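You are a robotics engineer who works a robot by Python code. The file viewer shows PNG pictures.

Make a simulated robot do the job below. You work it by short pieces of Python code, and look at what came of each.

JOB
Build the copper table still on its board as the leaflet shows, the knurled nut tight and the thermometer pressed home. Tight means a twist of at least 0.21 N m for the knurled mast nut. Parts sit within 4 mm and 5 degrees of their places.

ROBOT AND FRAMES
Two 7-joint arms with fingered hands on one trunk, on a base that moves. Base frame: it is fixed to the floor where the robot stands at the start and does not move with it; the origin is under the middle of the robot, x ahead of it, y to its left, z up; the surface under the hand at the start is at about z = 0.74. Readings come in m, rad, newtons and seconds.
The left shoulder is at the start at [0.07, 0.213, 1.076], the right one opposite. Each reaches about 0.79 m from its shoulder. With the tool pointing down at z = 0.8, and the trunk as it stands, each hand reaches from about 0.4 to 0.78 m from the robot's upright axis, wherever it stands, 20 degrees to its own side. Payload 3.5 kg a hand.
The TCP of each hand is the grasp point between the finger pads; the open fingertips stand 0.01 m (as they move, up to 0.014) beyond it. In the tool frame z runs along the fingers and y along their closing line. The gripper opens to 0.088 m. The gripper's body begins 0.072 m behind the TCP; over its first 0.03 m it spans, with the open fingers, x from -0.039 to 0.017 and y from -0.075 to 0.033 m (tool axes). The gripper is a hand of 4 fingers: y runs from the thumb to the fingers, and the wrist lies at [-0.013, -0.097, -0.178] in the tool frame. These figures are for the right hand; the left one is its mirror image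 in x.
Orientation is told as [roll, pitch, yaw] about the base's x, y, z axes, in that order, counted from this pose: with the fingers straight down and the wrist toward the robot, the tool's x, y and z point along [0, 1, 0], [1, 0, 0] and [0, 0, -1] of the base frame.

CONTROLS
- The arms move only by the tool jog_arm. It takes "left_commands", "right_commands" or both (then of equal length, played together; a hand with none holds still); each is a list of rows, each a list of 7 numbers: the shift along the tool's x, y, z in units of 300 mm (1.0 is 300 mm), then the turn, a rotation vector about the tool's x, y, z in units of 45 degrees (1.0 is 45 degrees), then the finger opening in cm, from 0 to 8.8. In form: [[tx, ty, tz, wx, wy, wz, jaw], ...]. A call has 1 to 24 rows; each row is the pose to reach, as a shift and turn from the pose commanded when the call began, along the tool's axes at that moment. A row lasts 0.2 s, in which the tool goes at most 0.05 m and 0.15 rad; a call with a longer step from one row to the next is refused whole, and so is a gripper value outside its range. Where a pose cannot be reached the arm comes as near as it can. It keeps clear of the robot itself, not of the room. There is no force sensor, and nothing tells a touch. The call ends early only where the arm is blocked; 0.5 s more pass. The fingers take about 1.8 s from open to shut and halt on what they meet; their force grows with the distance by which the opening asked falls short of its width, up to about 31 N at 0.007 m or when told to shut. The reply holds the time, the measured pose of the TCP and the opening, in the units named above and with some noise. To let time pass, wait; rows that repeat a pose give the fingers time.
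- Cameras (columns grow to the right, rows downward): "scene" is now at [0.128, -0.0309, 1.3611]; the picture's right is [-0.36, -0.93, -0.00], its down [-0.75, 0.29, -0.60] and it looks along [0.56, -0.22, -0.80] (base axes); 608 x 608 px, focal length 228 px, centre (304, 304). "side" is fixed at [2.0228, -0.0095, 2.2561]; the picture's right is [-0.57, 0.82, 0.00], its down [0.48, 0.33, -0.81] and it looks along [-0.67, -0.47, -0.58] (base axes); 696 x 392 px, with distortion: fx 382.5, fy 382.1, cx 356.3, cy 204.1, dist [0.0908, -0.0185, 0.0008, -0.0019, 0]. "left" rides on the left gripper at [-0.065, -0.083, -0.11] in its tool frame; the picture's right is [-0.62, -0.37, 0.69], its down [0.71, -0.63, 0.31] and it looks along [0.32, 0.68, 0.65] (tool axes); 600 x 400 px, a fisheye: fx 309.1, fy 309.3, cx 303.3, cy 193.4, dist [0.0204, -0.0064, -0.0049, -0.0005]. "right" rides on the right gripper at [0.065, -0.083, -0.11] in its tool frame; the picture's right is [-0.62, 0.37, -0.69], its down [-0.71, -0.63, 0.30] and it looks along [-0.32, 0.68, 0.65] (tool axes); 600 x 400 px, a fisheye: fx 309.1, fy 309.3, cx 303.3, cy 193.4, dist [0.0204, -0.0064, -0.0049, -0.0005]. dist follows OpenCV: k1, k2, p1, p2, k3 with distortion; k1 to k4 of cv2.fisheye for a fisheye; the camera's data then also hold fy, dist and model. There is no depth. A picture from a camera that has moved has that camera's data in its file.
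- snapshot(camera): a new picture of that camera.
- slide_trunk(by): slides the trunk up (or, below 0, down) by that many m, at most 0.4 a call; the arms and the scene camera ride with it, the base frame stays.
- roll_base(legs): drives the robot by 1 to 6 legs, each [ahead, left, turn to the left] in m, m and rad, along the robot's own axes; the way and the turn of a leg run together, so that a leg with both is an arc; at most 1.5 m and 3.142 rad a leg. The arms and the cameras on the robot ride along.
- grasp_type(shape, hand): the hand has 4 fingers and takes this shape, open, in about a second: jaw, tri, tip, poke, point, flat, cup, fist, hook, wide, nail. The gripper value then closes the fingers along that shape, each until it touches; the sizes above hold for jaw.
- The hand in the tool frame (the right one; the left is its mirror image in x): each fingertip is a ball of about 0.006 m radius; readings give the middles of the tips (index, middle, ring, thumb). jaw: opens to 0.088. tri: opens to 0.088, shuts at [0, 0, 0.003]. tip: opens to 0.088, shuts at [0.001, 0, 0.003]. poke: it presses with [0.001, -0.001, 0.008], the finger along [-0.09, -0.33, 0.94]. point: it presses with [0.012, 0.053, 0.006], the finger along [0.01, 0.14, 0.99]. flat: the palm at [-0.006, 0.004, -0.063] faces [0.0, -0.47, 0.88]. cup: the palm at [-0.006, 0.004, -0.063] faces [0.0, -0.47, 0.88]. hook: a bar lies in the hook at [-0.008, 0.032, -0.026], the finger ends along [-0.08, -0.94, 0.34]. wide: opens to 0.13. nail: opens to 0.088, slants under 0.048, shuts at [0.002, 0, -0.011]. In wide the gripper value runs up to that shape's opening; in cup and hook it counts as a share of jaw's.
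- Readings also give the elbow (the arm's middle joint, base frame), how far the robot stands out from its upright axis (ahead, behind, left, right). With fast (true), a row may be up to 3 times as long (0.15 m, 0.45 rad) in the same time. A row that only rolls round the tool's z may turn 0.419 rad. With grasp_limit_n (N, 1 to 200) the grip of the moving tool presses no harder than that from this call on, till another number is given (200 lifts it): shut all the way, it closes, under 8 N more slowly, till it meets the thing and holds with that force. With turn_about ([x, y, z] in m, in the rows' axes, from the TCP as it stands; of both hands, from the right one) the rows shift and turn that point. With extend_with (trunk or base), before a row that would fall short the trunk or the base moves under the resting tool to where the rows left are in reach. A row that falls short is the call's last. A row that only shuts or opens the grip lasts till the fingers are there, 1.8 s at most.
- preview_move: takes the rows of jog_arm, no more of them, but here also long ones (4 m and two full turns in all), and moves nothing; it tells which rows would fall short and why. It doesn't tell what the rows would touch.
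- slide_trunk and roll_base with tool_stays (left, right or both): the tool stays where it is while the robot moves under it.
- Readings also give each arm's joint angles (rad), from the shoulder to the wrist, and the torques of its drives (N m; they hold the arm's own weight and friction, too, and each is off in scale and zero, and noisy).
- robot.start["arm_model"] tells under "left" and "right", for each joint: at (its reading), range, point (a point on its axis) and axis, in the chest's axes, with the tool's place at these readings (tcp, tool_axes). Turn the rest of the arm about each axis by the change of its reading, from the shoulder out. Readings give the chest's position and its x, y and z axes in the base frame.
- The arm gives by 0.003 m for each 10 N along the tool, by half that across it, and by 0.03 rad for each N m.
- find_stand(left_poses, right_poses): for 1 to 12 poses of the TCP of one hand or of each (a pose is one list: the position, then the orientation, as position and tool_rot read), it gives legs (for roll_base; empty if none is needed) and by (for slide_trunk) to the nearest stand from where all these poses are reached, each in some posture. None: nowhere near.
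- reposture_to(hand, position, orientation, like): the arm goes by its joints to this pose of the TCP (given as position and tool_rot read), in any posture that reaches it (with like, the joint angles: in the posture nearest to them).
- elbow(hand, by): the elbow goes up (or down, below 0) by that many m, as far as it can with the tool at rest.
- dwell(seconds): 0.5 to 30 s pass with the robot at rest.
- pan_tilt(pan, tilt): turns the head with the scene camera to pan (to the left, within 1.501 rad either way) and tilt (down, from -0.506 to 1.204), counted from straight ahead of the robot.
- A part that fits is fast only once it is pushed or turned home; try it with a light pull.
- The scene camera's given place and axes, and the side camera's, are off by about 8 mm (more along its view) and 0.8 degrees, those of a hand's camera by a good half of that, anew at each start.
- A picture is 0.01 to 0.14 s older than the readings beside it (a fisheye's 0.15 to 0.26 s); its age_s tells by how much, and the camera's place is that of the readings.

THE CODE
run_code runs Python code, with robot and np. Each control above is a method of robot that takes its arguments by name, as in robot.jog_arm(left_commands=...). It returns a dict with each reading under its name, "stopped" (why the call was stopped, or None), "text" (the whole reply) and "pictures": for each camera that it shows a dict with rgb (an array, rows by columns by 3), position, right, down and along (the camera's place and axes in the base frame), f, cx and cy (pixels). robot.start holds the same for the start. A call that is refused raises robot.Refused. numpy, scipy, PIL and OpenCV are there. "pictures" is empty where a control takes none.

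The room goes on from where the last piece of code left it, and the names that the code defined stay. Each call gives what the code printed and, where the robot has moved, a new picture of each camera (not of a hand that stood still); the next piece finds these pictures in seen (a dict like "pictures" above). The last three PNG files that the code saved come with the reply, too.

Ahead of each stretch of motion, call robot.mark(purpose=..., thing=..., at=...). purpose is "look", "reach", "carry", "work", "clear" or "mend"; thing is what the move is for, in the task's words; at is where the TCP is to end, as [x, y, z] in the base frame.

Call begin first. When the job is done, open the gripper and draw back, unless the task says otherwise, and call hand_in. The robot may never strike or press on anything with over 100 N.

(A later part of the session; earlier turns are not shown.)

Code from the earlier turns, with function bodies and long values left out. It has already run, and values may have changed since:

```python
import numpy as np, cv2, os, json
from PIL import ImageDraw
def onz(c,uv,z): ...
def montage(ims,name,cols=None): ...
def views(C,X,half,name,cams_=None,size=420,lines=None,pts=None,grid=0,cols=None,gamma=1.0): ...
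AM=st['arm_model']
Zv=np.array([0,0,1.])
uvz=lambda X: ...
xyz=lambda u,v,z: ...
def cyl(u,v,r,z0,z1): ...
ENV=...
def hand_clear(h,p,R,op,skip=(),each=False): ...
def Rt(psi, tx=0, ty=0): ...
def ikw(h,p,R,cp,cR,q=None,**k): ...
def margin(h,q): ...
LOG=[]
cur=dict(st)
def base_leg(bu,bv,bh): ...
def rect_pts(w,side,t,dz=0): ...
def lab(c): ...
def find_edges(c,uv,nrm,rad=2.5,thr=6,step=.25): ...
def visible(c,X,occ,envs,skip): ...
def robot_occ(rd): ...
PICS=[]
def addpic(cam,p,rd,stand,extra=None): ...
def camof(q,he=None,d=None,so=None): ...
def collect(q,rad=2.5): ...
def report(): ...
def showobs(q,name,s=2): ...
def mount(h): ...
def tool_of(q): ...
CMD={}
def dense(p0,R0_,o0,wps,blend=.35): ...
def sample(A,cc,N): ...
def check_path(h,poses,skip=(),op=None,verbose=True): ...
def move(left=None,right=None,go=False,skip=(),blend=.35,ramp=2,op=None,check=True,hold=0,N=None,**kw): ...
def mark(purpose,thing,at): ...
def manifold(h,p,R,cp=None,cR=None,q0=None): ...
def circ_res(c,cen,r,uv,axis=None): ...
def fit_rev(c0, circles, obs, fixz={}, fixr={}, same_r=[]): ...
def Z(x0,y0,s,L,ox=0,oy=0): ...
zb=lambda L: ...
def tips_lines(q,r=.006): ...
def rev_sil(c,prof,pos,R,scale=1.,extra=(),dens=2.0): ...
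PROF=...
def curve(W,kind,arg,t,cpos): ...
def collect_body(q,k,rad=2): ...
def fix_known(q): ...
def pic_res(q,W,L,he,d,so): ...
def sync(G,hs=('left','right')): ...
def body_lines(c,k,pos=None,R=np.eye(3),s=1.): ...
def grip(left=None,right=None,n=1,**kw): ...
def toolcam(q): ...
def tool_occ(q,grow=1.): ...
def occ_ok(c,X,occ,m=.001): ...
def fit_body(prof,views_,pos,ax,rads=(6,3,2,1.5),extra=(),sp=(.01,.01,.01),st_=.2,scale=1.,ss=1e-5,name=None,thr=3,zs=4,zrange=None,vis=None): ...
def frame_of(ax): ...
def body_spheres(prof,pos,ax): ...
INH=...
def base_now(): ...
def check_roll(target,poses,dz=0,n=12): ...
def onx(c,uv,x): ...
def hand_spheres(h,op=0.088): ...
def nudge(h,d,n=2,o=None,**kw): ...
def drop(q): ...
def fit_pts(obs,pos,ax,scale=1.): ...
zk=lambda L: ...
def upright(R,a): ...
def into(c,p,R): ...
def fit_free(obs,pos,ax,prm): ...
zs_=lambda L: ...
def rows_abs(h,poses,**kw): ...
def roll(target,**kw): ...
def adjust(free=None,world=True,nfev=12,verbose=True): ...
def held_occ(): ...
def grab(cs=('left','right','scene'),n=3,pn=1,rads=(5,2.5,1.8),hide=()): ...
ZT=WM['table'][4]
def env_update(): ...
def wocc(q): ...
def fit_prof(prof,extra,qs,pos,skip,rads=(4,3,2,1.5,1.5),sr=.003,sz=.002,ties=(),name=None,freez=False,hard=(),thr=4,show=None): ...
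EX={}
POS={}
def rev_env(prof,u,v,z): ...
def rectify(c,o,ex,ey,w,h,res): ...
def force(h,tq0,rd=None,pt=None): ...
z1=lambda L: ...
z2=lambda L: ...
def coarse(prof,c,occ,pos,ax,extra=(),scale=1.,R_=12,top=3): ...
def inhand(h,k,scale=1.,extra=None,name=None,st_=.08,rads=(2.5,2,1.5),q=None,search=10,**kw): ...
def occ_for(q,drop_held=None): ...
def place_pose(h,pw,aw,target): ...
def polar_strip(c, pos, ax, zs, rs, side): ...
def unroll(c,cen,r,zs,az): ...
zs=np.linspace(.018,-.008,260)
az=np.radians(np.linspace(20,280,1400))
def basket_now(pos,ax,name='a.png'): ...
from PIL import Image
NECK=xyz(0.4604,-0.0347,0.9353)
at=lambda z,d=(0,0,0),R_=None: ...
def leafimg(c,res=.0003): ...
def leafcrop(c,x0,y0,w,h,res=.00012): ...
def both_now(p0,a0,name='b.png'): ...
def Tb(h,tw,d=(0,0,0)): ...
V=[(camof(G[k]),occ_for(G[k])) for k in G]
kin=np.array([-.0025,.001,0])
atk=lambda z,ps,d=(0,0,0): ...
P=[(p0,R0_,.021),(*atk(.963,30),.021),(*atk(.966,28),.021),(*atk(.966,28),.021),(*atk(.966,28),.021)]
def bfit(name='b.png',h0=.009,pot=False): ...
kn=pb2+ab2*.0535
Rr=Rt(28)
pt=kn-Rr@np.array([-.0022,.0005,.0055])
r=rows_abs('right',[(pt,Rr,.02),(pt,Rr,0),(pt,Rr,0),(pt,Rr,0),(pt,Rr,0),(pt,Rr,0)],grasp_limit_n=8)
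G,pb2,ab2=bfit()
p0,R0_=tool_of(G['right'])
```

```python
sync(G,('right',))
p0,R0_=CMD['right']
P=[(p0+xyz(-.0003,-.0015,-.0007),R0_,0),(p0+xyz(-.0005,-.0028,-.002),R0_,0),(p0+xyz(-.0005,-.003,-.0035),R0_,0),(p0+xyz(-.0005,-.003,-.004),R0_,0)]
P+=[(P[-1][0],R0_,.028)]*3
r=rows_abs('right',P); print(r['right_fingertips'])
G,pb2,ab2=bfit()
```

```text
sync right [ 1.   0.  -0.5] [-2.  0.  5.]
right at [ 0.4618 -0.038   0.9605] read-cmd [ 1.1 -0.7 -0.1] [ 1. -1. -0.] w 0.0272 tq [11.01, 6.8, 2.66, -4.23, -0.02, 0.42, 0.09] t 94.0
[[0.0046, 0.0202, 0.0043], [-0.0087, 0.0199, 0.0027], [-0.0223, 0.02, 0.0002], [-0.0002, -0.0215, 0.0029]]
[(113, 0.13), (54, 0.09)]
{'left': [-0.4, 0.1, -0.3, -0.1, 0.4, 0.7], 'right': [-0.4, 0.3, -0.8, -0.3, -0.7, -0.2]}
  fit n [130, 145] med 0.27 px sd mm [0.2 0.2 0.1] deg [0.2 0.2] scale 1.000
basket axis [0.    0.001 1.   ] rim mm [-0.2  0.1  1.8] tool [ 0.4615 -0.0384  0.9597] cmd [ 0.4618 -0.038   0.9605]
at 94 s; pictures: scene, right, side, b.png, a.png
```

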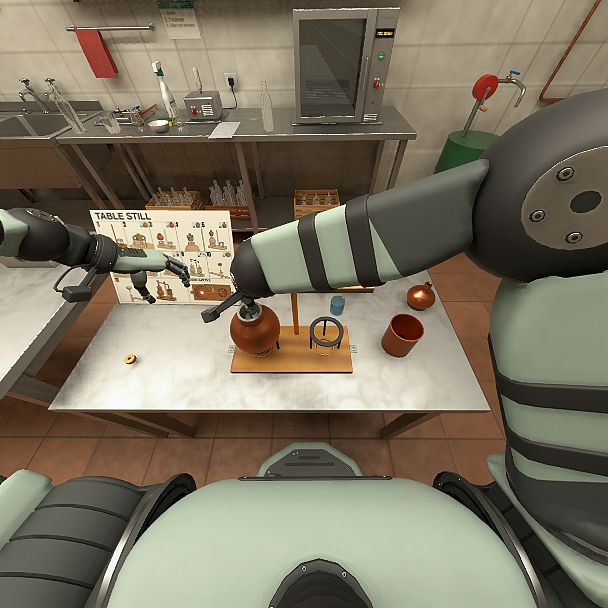

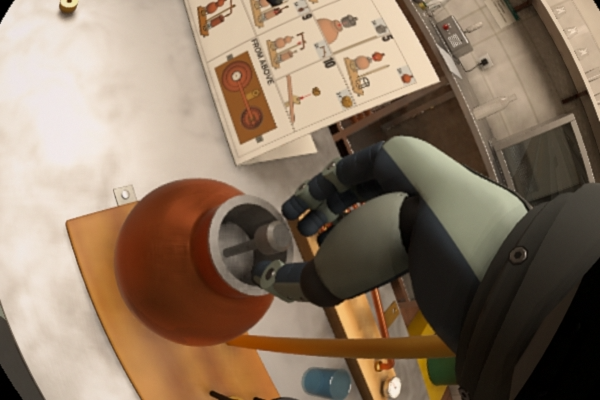

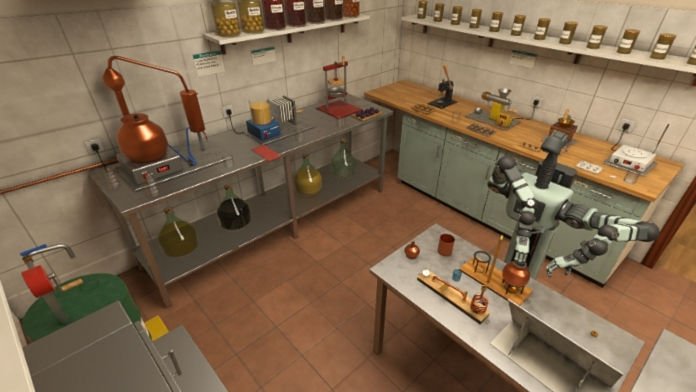

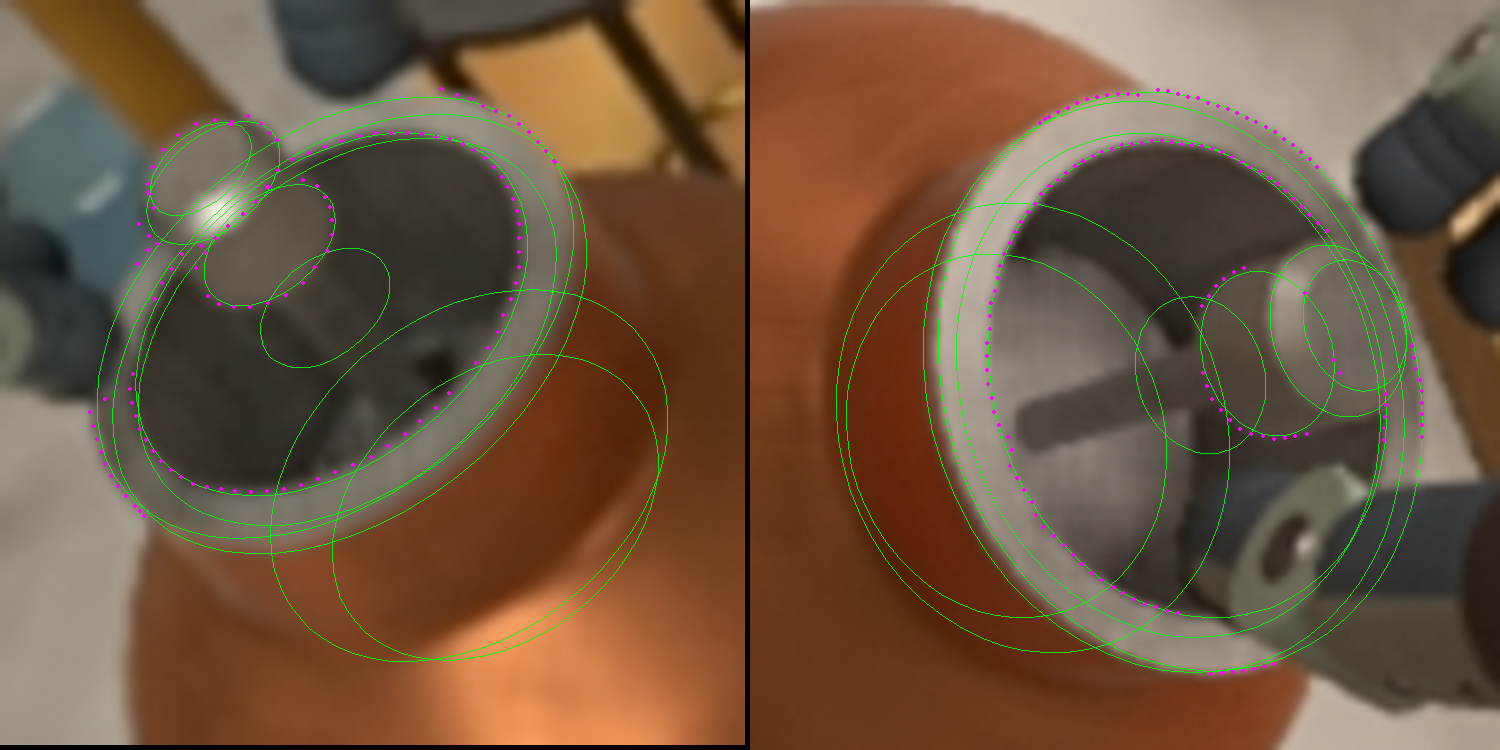

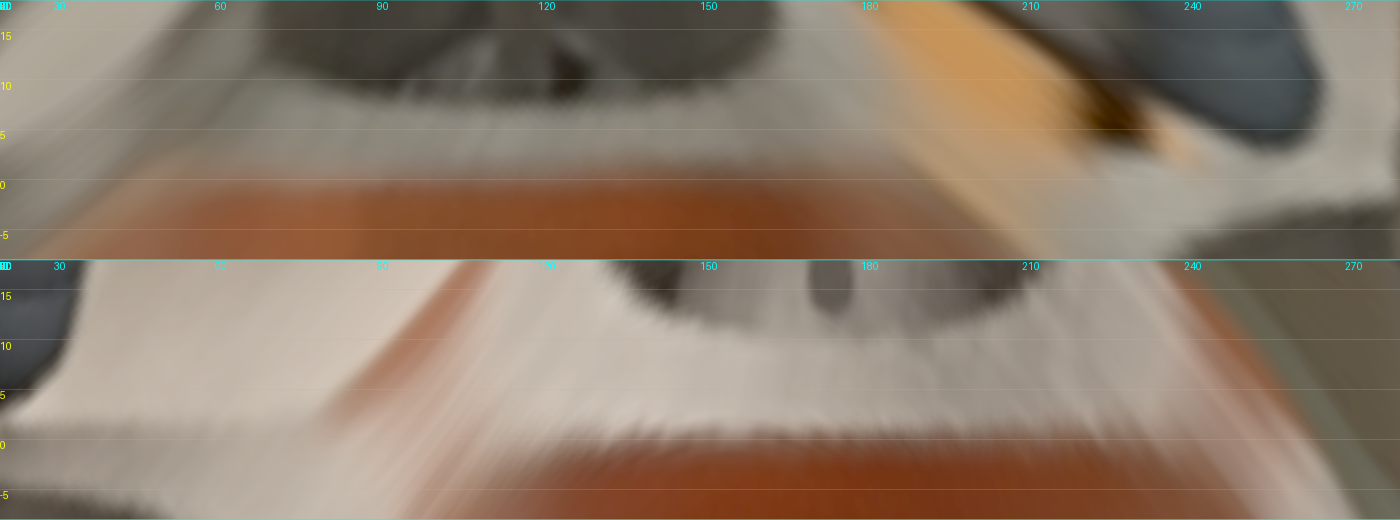

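```python
sync(G,('right',))
NECK=xyz(0.4602,-0.0346,0.9353); POS['basketS']=pb2.copy()
print(ENV['pot'],ENV['head'],ENV['burner'])
H0=xyz(0.6339,-0.5461,0.79)
idx=[i for i in(0,2,4,6,9,19,21,23,25,26,38,40)]
ims=[]
for i in idx:
    v=views([camof(PICS[i])],H0,.07,None,size=380,gamma=.7)
    if v: ImageDraw.Draw(v[0]).text((5,5),str(i),fill=(0,255,0))
    ims+=v
montage(ims,'a.png',4)
```

```text
sync right [-0.2 -0.4 -0.9] [-0. -0.  1.]
[('cyl', array([ 0.46069014, -0.0340812 ]), 0.0608, np.float64(0.823), np.float64(0.8392999999999999)), ('cyl', array([ 0.46069014, -0.0340812 ]), 0.0629, np.float64(0.8392999999999999), np.float64(0.8544999999999999)), ('cyl', array([ 0.46069014, -0.0340812 ]), 0.0629, np.float64(0.8544999999999999), np.float64(0.872)), ('cyl', array([ 0.46069014, -0.0340812 ]), 0.0621, np.float64(0.872), np.float64(0.8894)), ('cyl', array([ 0.46069014, -0.0340812 ]), 0.0561, np.float64(0.8894), np.float64(0.8997999999999999)), ('cyl', array([ 0.46069014, -0.0340812 ]), 0.0485, np.float64(0.8997999999999999), np.float64(0.9152)), ('cyl', array([ 0.46069014, -0.0340812 ]), 0.029, np.float64(0.9152), np.float64(0.9343999999999999))] [('cyl', array([ 0.634, -0.543]), 0.043, 0.744, 0.81), ('cyl', array([ 0.634, -0.543]), 0.011, 0.81, 0.841)] [('cyl', array([ 0.46019014, -0.0343812 ]), 0.027, np.float64(0.7533428320552279), np.float64(0.7863428320552279)), ('cyl', array([ 0.46019014, -0.0343812 ]), 0.008, np.float64(0.7533428320552279), np.float64(0.8053428320552279))]
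at 94 s; pictures: a.png
```

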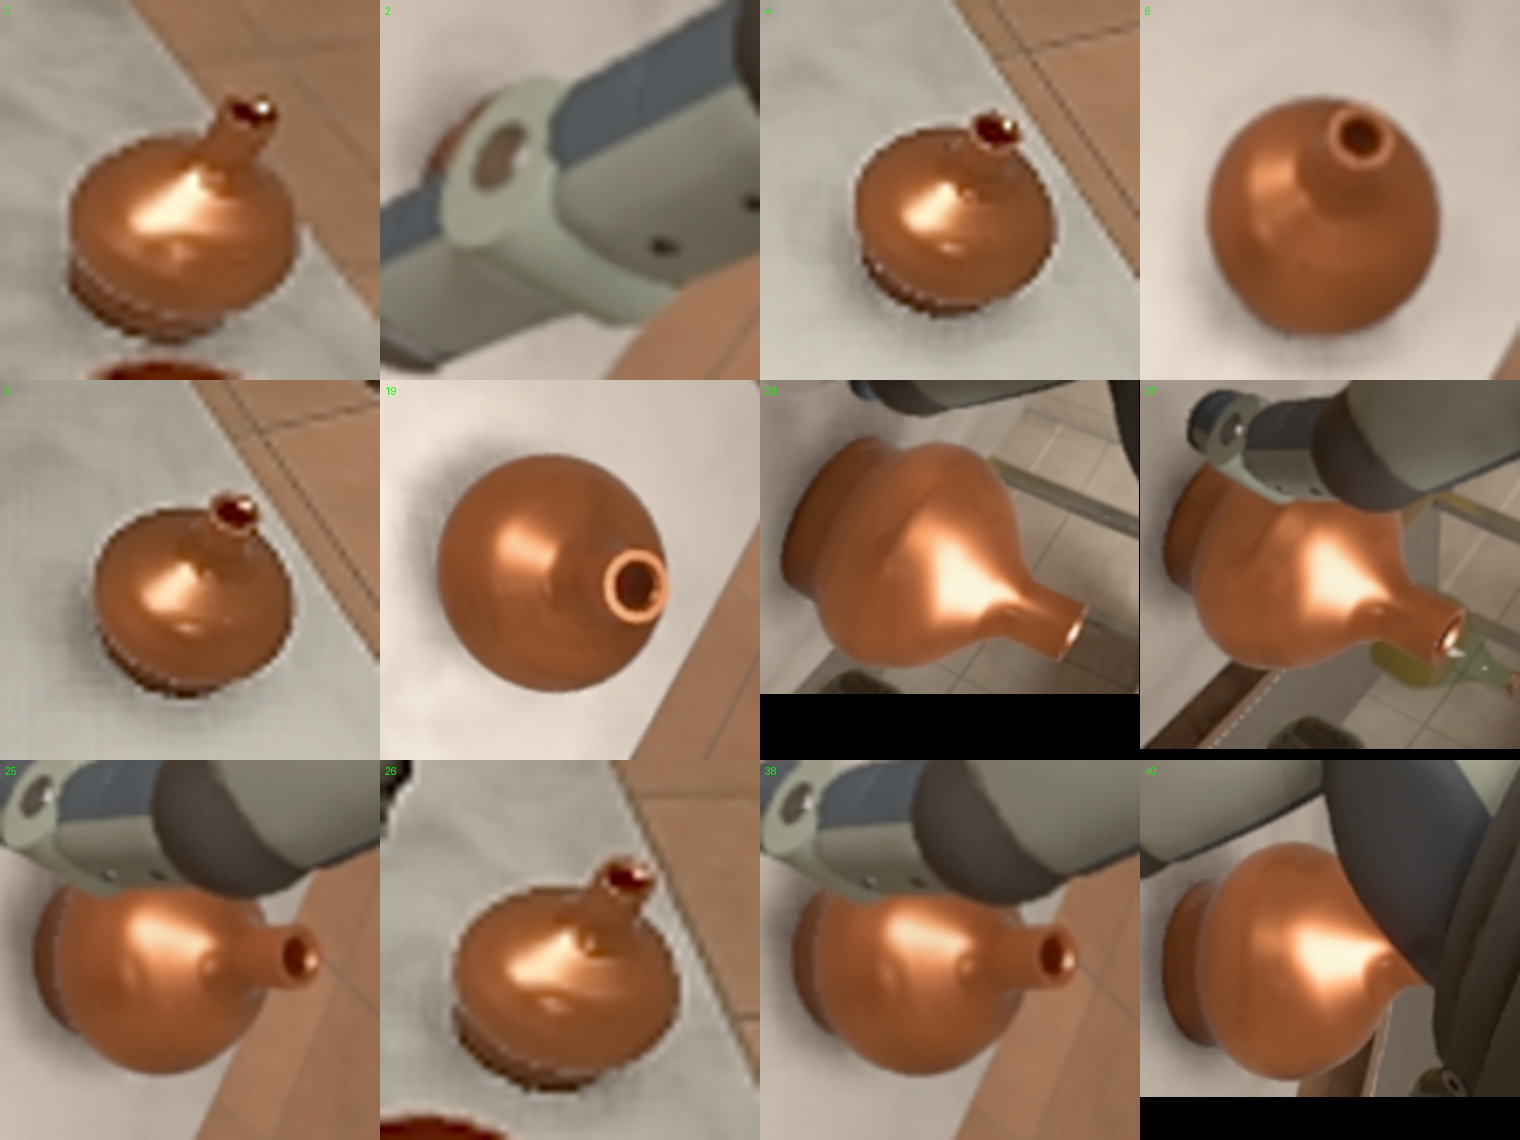

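```python
def sideview(c,base,w=.06,z0=-.01,z1=.115,res=.0002,gamma=.7):
    d=base-c['position']; d[2]=0; d/=np.linalg.norm(d); ex=np.array([d[1],-d[0],0])
    im=rectify(c,base-ex*w+Zv*z1,ex,-Zv,2*w,z1-z0,res); im=Image.fromarray(((np.array(im)/255.)**gamma*255).astype(np.uint8)); dr=ImageDraw.Draw(im,'RGBA')
    for x in np.arange(-np.floor(w*100),np.floor(w*100)+.1)*.01:
        dr.line([(x+w)/res,0,(x+w)/res,im.size[1]],fill=(0,255,255,70)); dr.text(((x+w)/res+2,0),'%d'%round(x*1000),fill=(0,255,0))
    for z in np.arange(np.ceil(z0*100),z1*100)*.01:
        dr.line([0,(z1-z)/res,im.size[0],(z1-z)/res],fill=(0,255,255,70)); dr.text((0,(z1-z)/res),'%d'%round(z*1000),fill=(0,255,0))
    return im
HB=xyz(0.6339,-0.5461,ZT)
montage([sideview(camof(PICS[i]),HB,z0=-.03,res=.00022) for i in(21,23,40)],'a.png',3)
```

```text
at 94 s; pictures: a.png
```

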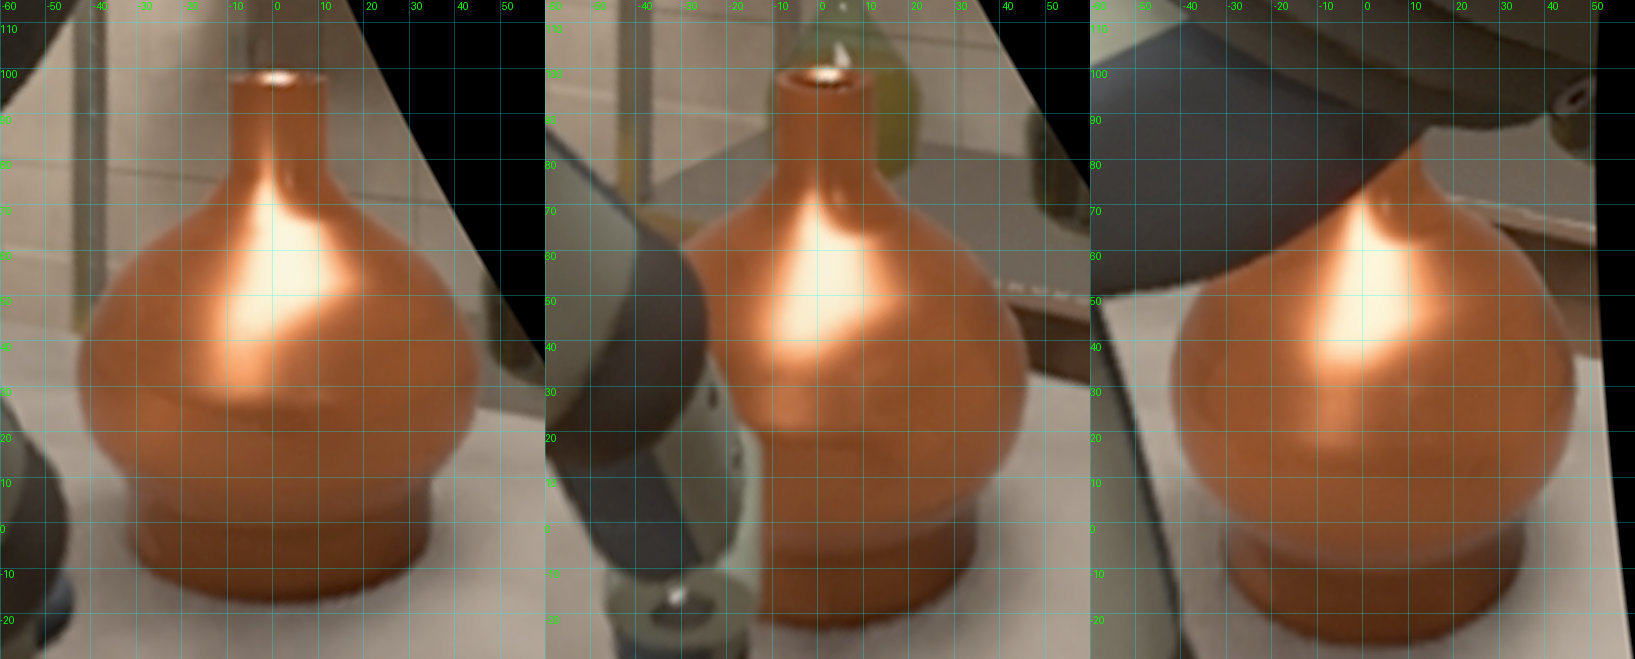

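```python
pr=[(.0332,0),(.0332,.0125),(.041,.0225),(.044,.034),(.0405,.046),(.031,.059),(.0155,.0705),(.0107,.078),(.0107,.098)]
qs=[PICS[i] for i in(6,19,21,23,25,38,40,4,9,26,0)]
POS['head'],PROF['head'],EX['head']=fit_prof(pr,[(.0072,.098)],qs,xyz(.633,-.5465,ZT),('head',),ties=((0,1,0),(7,8,0),(8,9,1)),name='a.png',show=6)
```

```text
pos [ 0.6325 -0.5468  0.7401] n [105, 174, 131, 144, 81, 100, 50, 69, 67, 64, 60] med 0.18
[[0.0335, -0.0], [0.0334, 0.0137], [0.0425, 0.0263], [0.0441, 0.0364], [0.0425, 0.0429], [0.0331, 0.0576], [0.016, 0.0693], [0.0107, 0.0765], [0.0107, 0.0981], [0.008, 0.0982]]
at 94 s; pictures: a.png
```

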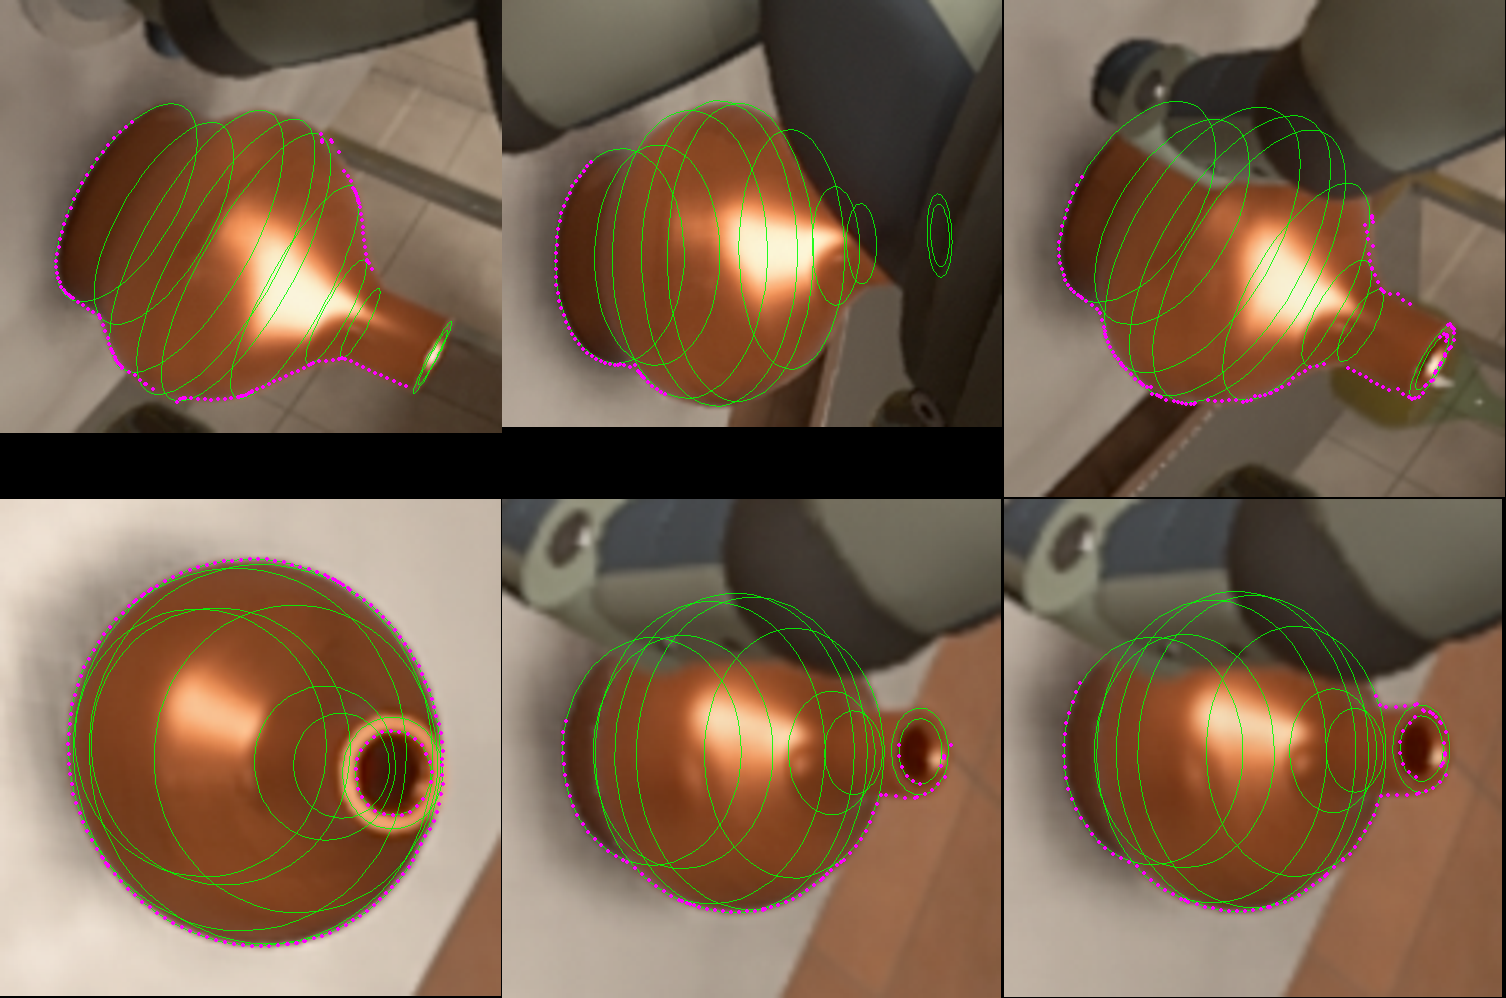

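```python
print(uvz(np.array(cur['chest position'])),cur['trunk travel left (down, up)'],cur['right_joint angles'],cur['left_joint angles'])
print(AM['right']['lim'].T)
cp0=np.array(cur['chest position']); cR=np.array(cur['chest axes']).T
def best_near(h,p,R,cp,cR,q0):
    q,e=ikw(h,p,R,cp,cR,q0,it=60,center=.02); return q,e
for dz in(0,.05,.1,.15):
    q=np.array(cur['right_joint angles']); out=[]
    for (u,v,z,ps) in[(.4602,-.0346,1.01,35),(.4602,-.0346,1.075,35),(.41,-.135,1.08,30),(.46,-.28,1.05,15),(.58,-.46,.97,0),(.6325,-.547,.83,-10)]:
        q,e=best_near('right',xyz(u,v,z),Rt(ps),cp0+[0,0,dz],cR,q); out.append('%.2f/%.0f'%(margin('right',q),e*1000))
    print(dz,out,np.round(q,2))
```

```text
[ 0.02334283 -0.17291756  1.0753    ] [-0.639, 0.201] [2.529, -0.201, 1.007, 1.758, 0.614, -0.134, 0.019] [2.7, 1.185, 0.764, 1.883, 1.019, -0.555, -1.597]
[[-1.15192 -0.40143 -2.56563  0.03491 -1.46608 -2.00713 -3.00197]
 [ 2.96706  2.56563  2.56563  2.51327  1.46608  2.00713  3.00197]]
0 ['0.35/0', '0.36/0', '0.37/0', '0.33/0', '0.45/0', '0.78/0'] [ 1.98  0.87  0.82  1.41  0.69  0.11 -0.83]
0.05 ['0.32/0', '0.36/0', '0.41/0', '0.28/0', '0.54/0', '0.89/0'] [ 1.85  0.85  0.8   1.37  0.57  0.15 -0.83]
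0.1 ['0.29/0', '0.34/0', '0.34/0', '0.22/0', '0.66/0', '1.01/0'] [ 1.72  0.81  0.78  1.3   0.45  0.16 -0.83]
0.15 ['0.26/0', '0.32/0', '0.30/0', '0.20/0', '0.74/0', '1.13/0'] [ 1.58  0.74  0.76  1.18  0.34  0.16 -0.81]
at 94 s; pictures: none, as the robot has not moved
```

```python
hu,hv,_=uvz(POS['head']); ENV['head']=rev_env(PROF['head'],hu,hv,ZT)
ENV['basket']=[cyl(.4602,-.0346,.029,.935,.9375),cyl(.4602,-.0346,.008,.935,.961)]
Rh=Rt(-5); gr=np.array([-.002,0,.003]); pg=POS['head']+Zv*.0875-Rh@gr
W=[(xyz(.458,-.04,.992),Rt(28),.036),(xyz(.41,-.135,1.01),Rt(25),.044),(xyz(.47,-.30,.985),Rt(12),.044),(xyz(.60,-.51,.90),Rt(-3),.044),(pg+Zv*.035,Rh,.044,.6),(pg,Rh,.044,.4)]
PO=move(right=W,hold=2,skip=('basket','head'))
check_path('right',PO['right'][3:-6],())
```

```text
right 21 rows; hand (0.024, 'pot', 0) arm (0.109, 'mast', 0) held (9.0,) ikerr 0.0000 margin 0.24 [ 2.03  0.85  0.71  1.42  0.59  0.03 -0.87]
preview: every row is in reach
right 12 rows; hand (0.032, 'head', 11) arm (0.165, 'mast', 0) held (9.0,) ikerr 0.0000 margin 0.27 [ 2.2   0.85  0.66  1.52  0.68  0.01 -0.82]
at 94 s; pictures: scene, side
```

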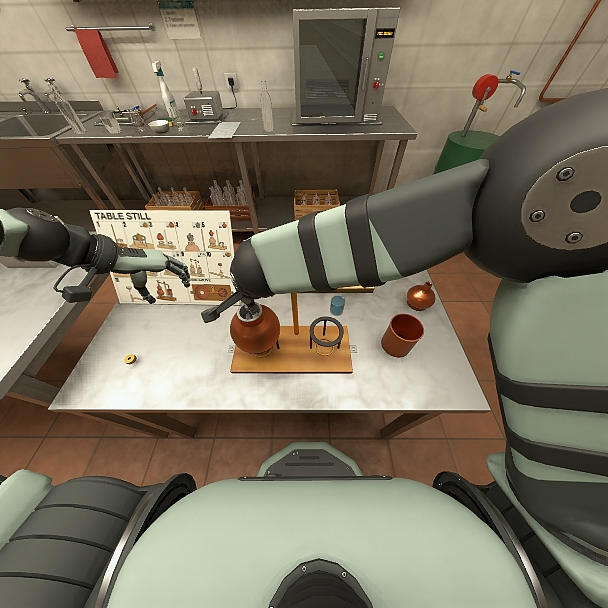

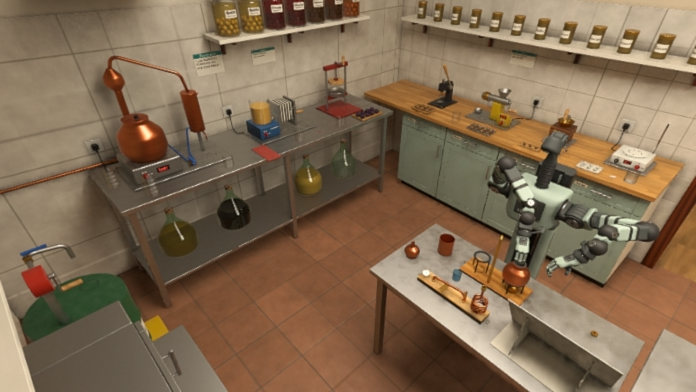

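```python
for p,R_,o in PO['right'][:4]: print(np.round(uvz(p),3),o,hand_clear('right',p,R_,o,('pot',)))
ok=min(hand_clear('right',p,R_,o,('pot',))[0] for p,R_,o in PO['right'][:4])>.002
if ok:
    mark('reach','head',pg)
    r=move(right=W,hold=2,skip=('basket','head'),go=True)
    G=grab(('right','left','scene')); sync(G,('right',))
    ph,ah,s_=fit_body(PROF['head'],[(camof(G['right']),occ_for(G['right']))],POS['head'],Zv,extra=EX['head'],sp=(.005,.005,.0003),st_=.002,name='a.png')
    p0,R0_=CMD['right']; print(uvz(ph),'spout in tool',R0_.T@(ph+Zv*.0875-p0))
```

```text
[ 0.461 -0.039  0.968] 0.029982618790272895 (np.float64(0.005720913401868468), 'basket')
[ 0.456 -0.046  0.987] 0.03509481347449143 (np.float64(0.018301068220177887), 'basket')
[ 0.439 -0.078  0.999] 0.03921451850192838 (np.float64(0.034327508332707125), 'basket')
[ 0.419 -0.12   1.007] 0.042611544243278274 (np.float64(0.035800481214342504), 'mast')
right 21 rows; hand (0.024, 'pot', 0) arm (0.109, 'mast', 0) held (9.0,) ikerr 0.0000 margin 0.24 [ 2.03  0.85  0.71  1.42  0.59  0.03 -0.87]
right at [ 0.6327 -0.5448  0.8306] read-cmd mm [-0.8 -0.2  0.2] mrad [-1.  2. -5.] w 0.043 t 99.0
NOTE ["right joints allow a turn about the tool's z of: [1.396, -1.396]"]
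[(38, 0.09), (156, 0.13), (268, 0.09)]
{'right': [0.1, -1.7, 0.3, 0.2, -0.2, 0.3], 'left': [0.1, 1.0, -0.5, -0.2, 0.6, 0.2], 'scene': [-0.2, -0.0, -0.0, 0.1, -0.4, -0.0]}
sync right [-0.7 -0.1  1.2] [-1.  1. -6.]
  fit n [237] med 0.20 px sd mm [0.1 0.1 0.1] deg [0.1 0.1] scale 1.000
[ 0.63188447 -0.54706981  0.74036019] spout in tool [-0.00219545  0.00010236  0.00399077]
at 99 s; pictures: scene, right, side, a.png
```

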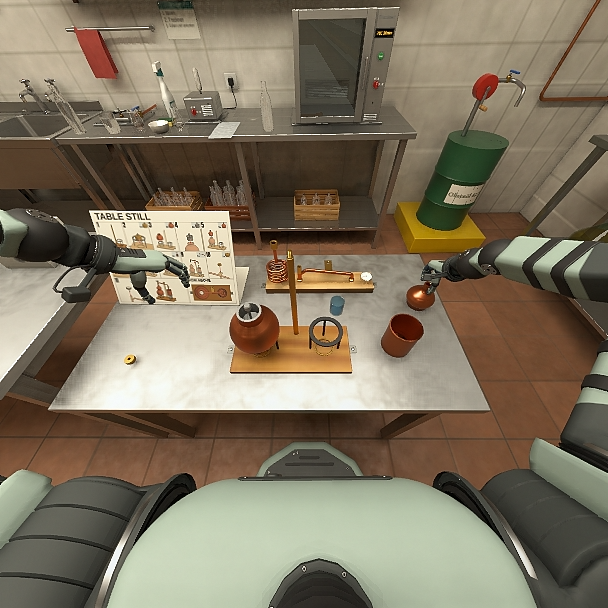

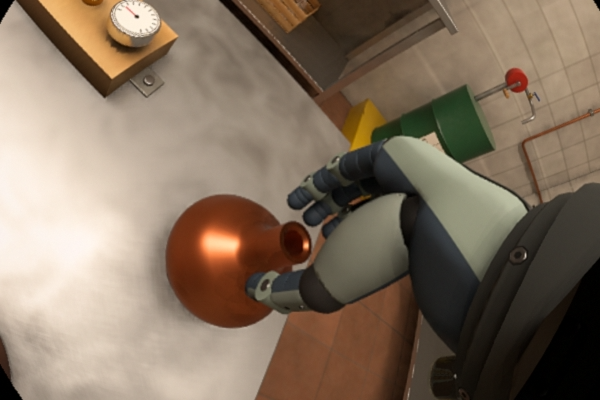

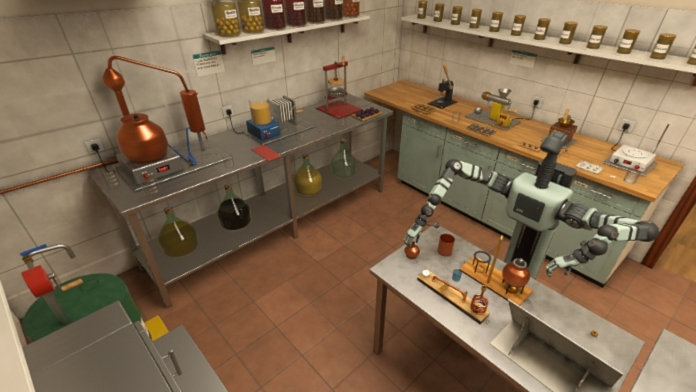

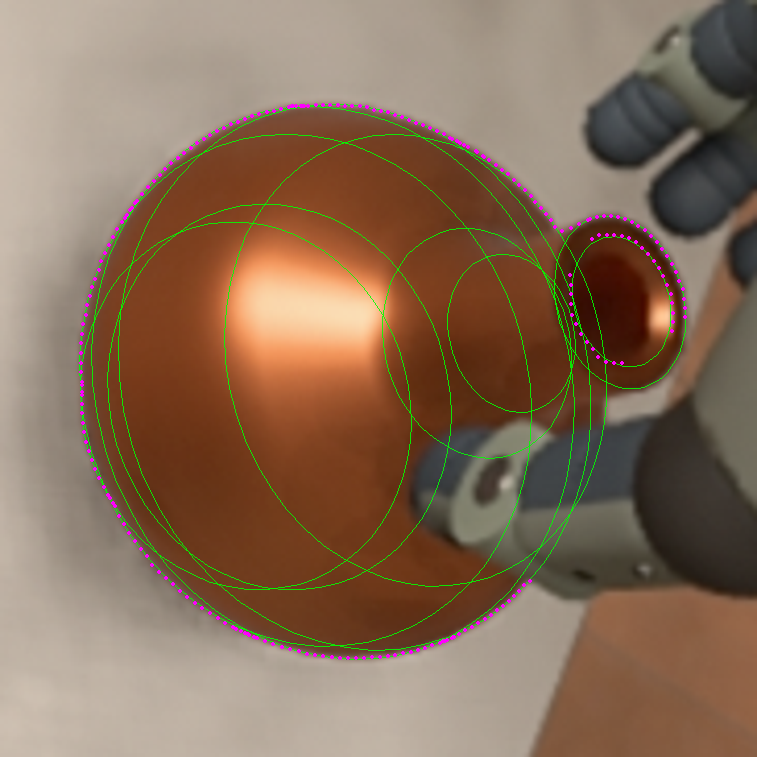

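```python
INH['right']=(R0_.T@(ph-p0),R0_.T@Zv)
r=grip(right=0.,n=2,grasp_limit_n=18)
mark('carry','head',NECK+Zv*.078)
r=nudge('right',[0,0,.022],n=3,hold=2); print(r['right_fingertips'])
inhand('right','head',name='a.png')
```

```text
right w 0.0119 [[0.0061, 0.0085, 0.0027], [-0.0096, 0.0146, 0.0028], [-0.023, 0.007, 0.0004], [0.001, -0.0134, 0.0021]] [-0.3  0.1 -1.3] t 100.9
[]
right at [ 0.632  -0.5449  0.8538] read-cmd mm [ 0.9 -1.4  0.8] mrad [0. 2. 1.] w 0.0 t 102.4
NOTE ["right joints allow a turn about the tool's z of: [1.396, -1.396]"]
[[0.006, 0.0011, 0.0028], [-0.0096, 0.0033, 0.0019], [-0.0238, 0.0019, 0.0], [-0.0014, -0.0002, 0.0]]
  fit n [79] med 0.37 px sd mm [0.2 0.3 0.4] deg [0.4 0.1] scale 1.000
  head in hand [-0.0009 -0.0162  0.0899] [-0.007  0.097 -0.995] moved 16.5 mm w 0.0
at 102 s; pictures: scene, right, side, a.png
```

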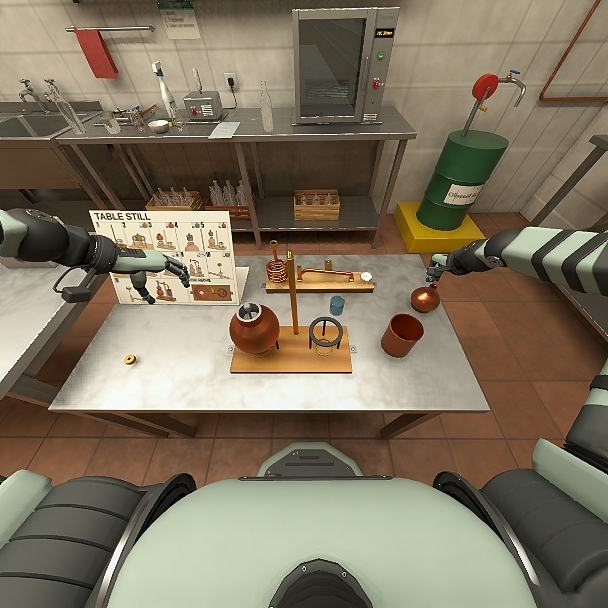

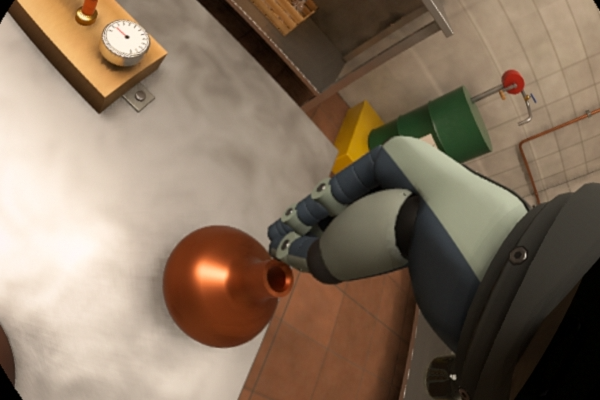

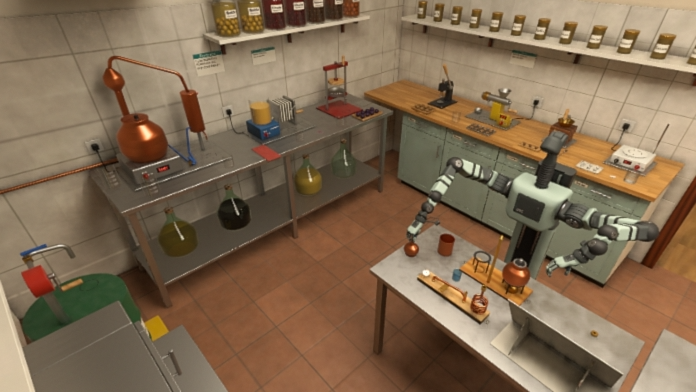

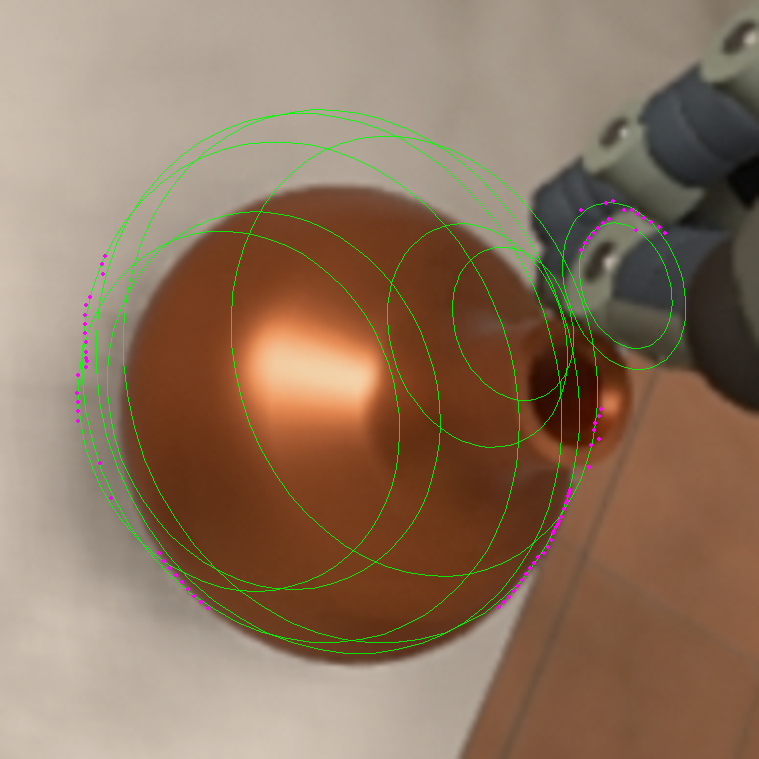

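```python
G=grab(('right','scene')); sync(G,('right',))
V=[(camof(G['right']),occ_for(G['right']))]
ph,ah,s_=fit_body(PROF['head'],V,POS['head']+xyz(-.017,.001,0),Zv,extra=EX['head'],sp=(.01,.01,.0003),st_=.002,rads=(8,5,3,2,1.5),name='a.png'); print(uvz(ph))
for L in LOG:
    if 't' not in L: continue
    for h in('left','right'):
        w=L.get(h+'_gripper_width')
        if w is not None and w<.02: print(L['t'],h,w,(np.array(L[h+'_fingertips'])*1000).round(1).tolist(),np.round(uvz(np.array(L[h+'_position'])),3))
```

```text
[(44, 0.09), (267, 0.1)]
{'right': [-0.3, -2.2, 0.2, 0.5, -0.7, 0.3], 'scene': [-0.1, 0.0, 0.0, 0.1, -0.4, -0.0]}
sync right [0.9 0.5 0.5] [-0.  0.  0.]
  fit n [98] med 0.65 px sd mm [0.1 0.1 0.2] deg [0.1 0.1] scale 1.000
[ 0.61692836 -0.55282497  0.74010255]
11.0 left 0.0101 [[-5.2, 10.6, 4.0], [9.6, 10.5, 2.1], [23.2, 4.8, -0.2], [-0.2, -12.7, 3.2]] [ 0.824 -0.023  0.787]
11.0 right 0.0092 [[5.1, 8.5, 3.9], [-9.3, 5.2, 4.6], [-22.8, 3.3, 1.1], [0.1, -16.5, 2.4]] [ 0.826 -0.513  0.789]
12.1 left 0.0009 [[-4.4, 6.0, 3.0], [8.8, 5.0, 2.7], [23.2, 3.1, -0.2], [0.1, -5.4, 2.0]] [ 0.824 -0.023  0.807]
12.1 right 0.0027 [[7.1, -0.4, 0.8], [-9.0, 3.2, 1.9], [-23.4, -1.2, 0.9], [1.6, 0.1, -2.9]] [ 0.828 -0.513  0.809]
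13.8 right 0.0001 [[4.8, -4.1, 0.9], [-7.8, 2.8, 2.8], [-23.4, -1.2, 0.9], [-1.4, 0.8, -0.9]] [ 0.827 -0.513  0.809]
14.4 right 0.0001 [[4.8, -4.1, 0.9], [-7.8, 2.8, 2.8], [-23.4, -1.2, 0.9], [-1.4, 0.8, -0.9]] [ 0.827 -0.513  0.809]
15.1 right 0.0001 [[4.8, -4.1, 0.9], [-7.8, 2.8, 2.8], [-23.4, -1.2, 0.9], [-1.4, 0.8, -0.9]] [ 0.827 -0.512  0.81 ]
16.0 right 0.0001 [[4.8, -4.1, 0.9], [-7.8, 2.8, 2.8], [-23.4, -1.2, 0.9], [-1.4, 0.8, -0.9]] [ 0.828 -0.512  0.81 ]
16.8 right 0.0001 [[4.8, -4.1, 0.9], [-7.8, 2.8, 2.8], [-23.4, -1.2, 0.9], [-1.4, 0.8, -0.9]] [ 0.828 -0.512  0.81 ]
18.7 left 0.0077 [[-6.2, 7.1, 3.5], [10.6, 9.6, 3.5], [23.0, 2.5, 1.6], [-0.3, -10.9, 1.6]] [ 0.818 -0.02   0.785]
18.7 right 0.0001 [[4.8, -4.1, 0.9], [-7.8, 2.8, 2.8], [-23.4, -1.2, 0.9], [-1.4, 0.8, -0.9]] [ 0.828 -0.512  0.81 ]
19.9 left 0.0073 [[-6.2, 7.1, 3.5], [8.4, 9.6, 4.8], [23.0, 2.5, 1.6], [-0.3, -10.9, 1.6]] [ 0.819 -0.022  0.803]
19.9 right 0.0001 [[4.8, -4.1, 0.9], [-7.8, 2.8, 2.8], [-23.4, -1.2, 0.9], [-1.4, 0.8, -0.9]] [ 0.828 -0.512  0.81 ]
20.9 left 0.0075 [[-6.2, 7.1, 3.5], [9.0, 11.3, 3.5], [23.0, 2.5, 1.6], [-0.3, -10.9, 1.6]] [ 0.819 -0.022  0.803]
20.9 right 0.0001 [[4.8, -4.1, 0.9], [-7.8, 2.8, 2.8], [-23.4, -1.2, 0.9], [-1.4, 0.8, -0.9]] [ 0.828 -0.512  0.81 ]
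24.4 left 0.0074 [[-6.2, 7.1, 3.5], [9.7, 10.7, 2.6], [23.0, 2.5, 1.6], [-0.3, -10.9, 1.6]] [ 0.745 -0.074  1.031]
24.4 right 0.0001 [[4.8, -4.1, 0.9], [-7.8, 2.8, 2.8], [-23.4, -1.2, 0.9], [-1.4, 0.8, -0.9]] [ 0.659 -0.494  0.958]
28.3 left 0.0071 [[-4.2, 6.8, 2.8], [8.9, 10.1, 3.1], [23.0, 2.5, 1.6], [-1.1, -11.3, 2.2]] [ 0.744 -0.075  1.032]
28.3 right 0.0001 [[4.8, -4.1, 0.9], [-7.8, 2.8, 2.8], [-23.4, -1.2, 0.9], [-1.4, 0.8, -0.9]] [ 0.598 -0.409  0.776]
32.2 left 0.0078 [[-5.3, 5.5, 2.9], [8.9, 10.1, 3.1], [23.0, 2.5, 1.6], [-0.3, -11.1, 1.2]] [ 0.744 -0.075  1.032]
34.7 left 0.0079 [[-5.0, 5.8, 2.9], [8.9, 10.1, 3.1], [23.0, 2.5, 1.6], [-0.3, -11.1, 1.2]] [ 0.745 -0.076  1.032]
36.6 left 0.0071 [[-5.0, 5.8, 2.9], [8.9, 10.1, 3.1], [23.0, 2.5, 1.6], [0.3, -9.6, 2.3]] [0.524 0.059 1.033]
38.9 left 0.0071 [[-5.0, 5.8, 2.9], [8.7, 11.6, 2.9], [23.0, 2.5, 1.6], [0.3, -9.6, 2.3]] [ 0.459 -0.042  0.893]
40.8 left 0.0064 [[-4.7, 5.6, 2.6], [8.7, 11.6, 2.9], [23.0, 2.5, 1.6], [0.3, -9.6, 2.3]] [ 0.462 -0.043  0.808]
41.9 left 0.0064 [[-5.5, 5.6, 3.2], [9.5, 9.7, 3.1], [23.0, 2.5, 1.6], [0.3, -9.6, 2.3]] [ 0.46 -0.04  0.8 ]
65.3 right 0.0124 [[4.4, 13.0, 1.6], [-9.1, 12.3, 4.6], [-22.6, 8.3, -0.4], [1.7, -9.1, 1.8]] [ 0.608 -0.396  0.797]
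66.6 right 0.0102 [[4.2, 13.5, 2.9], [-9.1, 12.3, 4.6], [-22.6, 8.3, -0.4], [1.7, -9.1, 1.8]] [ 0.609 -0.396  0.816]
70.7 right 0.0099 [[5.0, 11.1, 2.2], [-9.1, 12.3, 4.6], [-22.8, 7.6, -0.2], [-0.2, -9.4, 2.0]] [ 0.457 -0.037  1.002]
72.8 right 0.0098 [[5.0, 11.1, 2.2], [-9.2, 11.9, 3.7], [-22.8, 7.6, -0.2], [0.8, -9.7, 2.4]] [ 0.458 -0.035  0.964]
73.5 right 0.01 [[5.7, 12.0, 2.6], [-9.2, 11.9, 3.7], [-22.8, 7.6, -0.2], [0.8, -9.7, 2.4]] [ 0.458 -0.035  0.964]
82.4 right 0.0165 [[5.0, 11.8, 3.0], [-8.6, 14.5, 3.4], [-23.0, 8.6, 0.0], [1.1, -10.7, 1.9]] [ 0.46  -0.032  0.964]
83.0 right 0.0146 [[5.2, 11.2, 2.8], [-9.1, 13.2, 2.6], [-23.1, 7.5, -0.4], [1.0, -10.4, 1.8]] [ 0.46  -0.033  0.964]
83.9 right 0.0093 [[5.5, 10.5, 3.9], [-9.4, 11.4, 4.8], [-23.3, 5.8, 0.0], [0.7, -10.3, 1.6]] [ 0.46  -0.033  0.967]
86.0 right 0.0109 [[5.1, 9.0, 3.1], [-8.7, 14.0, 3.0], [-23.3, 5.8, 0.0], [0.3, -9.4, 2.1]] [ 0.456 -0.032  0.963]
87.2 right 0.0109 [[5.4, 6.3, 1.3], [-10.7, 12.9, 4.2], [-23.4, 5.0, -0.1], [2.8, -7.2, 1.1]] [ 0.456 -0.032  0.96 ]
91.3 right 0.0079 [[4.9, 11.0, 3.5], [-9.2, 2.8, 2.2], [-22.5, 3.2, -0.5], [-0.4, -11.6, 1.6]] [ 0.464 -0.035  0.963]
100.9 right 0.0119 [[6.1, 8.5, 2.7], [-9.6, 14.6, 2.8], [-23.0, 7.0, 0.4], [1.0, -13.4, 2.1]] [ 0.632 -0.545  0.83 ]
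102.4 right 0.0 [[6.0, 1.1, 2.8], [-9.6, 3.3, 1.9], [-23.8, 1.9, 0.0], [-1.4, -0.2, 0.0]] [ 0.633 -0.546  0.855]
at 102 s; pictures: a.png
```

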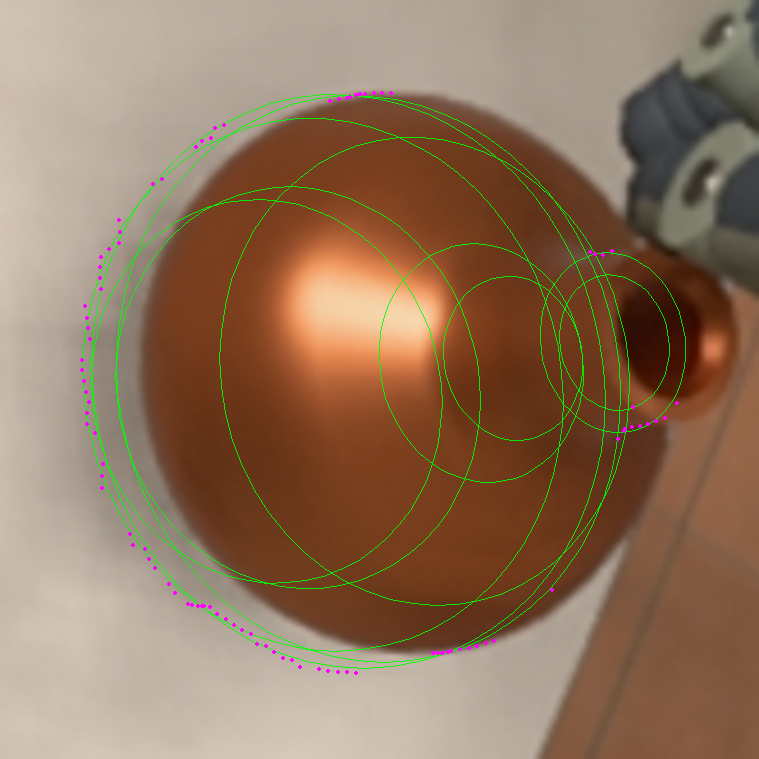

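```python
c=camof(G['right']); top=onz(c,(279,279),ZT+.098) if True else None
print(uvz(top)); 
ph,ah,s_=fit_body(PROF['head'],V,np.r_[np.ravel(top)[:2],ZT],Zv,extra=EX['head'],sp=(.01,.01,.0003),st_=.002,rads=(4,3,2,1.5),name='a.png'); print(uvz(ph), 'shift in tool',CMD['right'][1].T@(ph-POS['head']))
```

```text
[ 0.62202512 -0.56032503  0.83810236]
  fit n [220] med 0.16 px sd mm [0.1 0.1 0.1] deg [0.1 0.1] scale 1.000
[ 0.6228158  -0.55952007  0.74018487] shift in tool [-1.36079501e-02 -8.46332623e-03 -5.87597266e-05]
at 102 s; pictures: a.png
```

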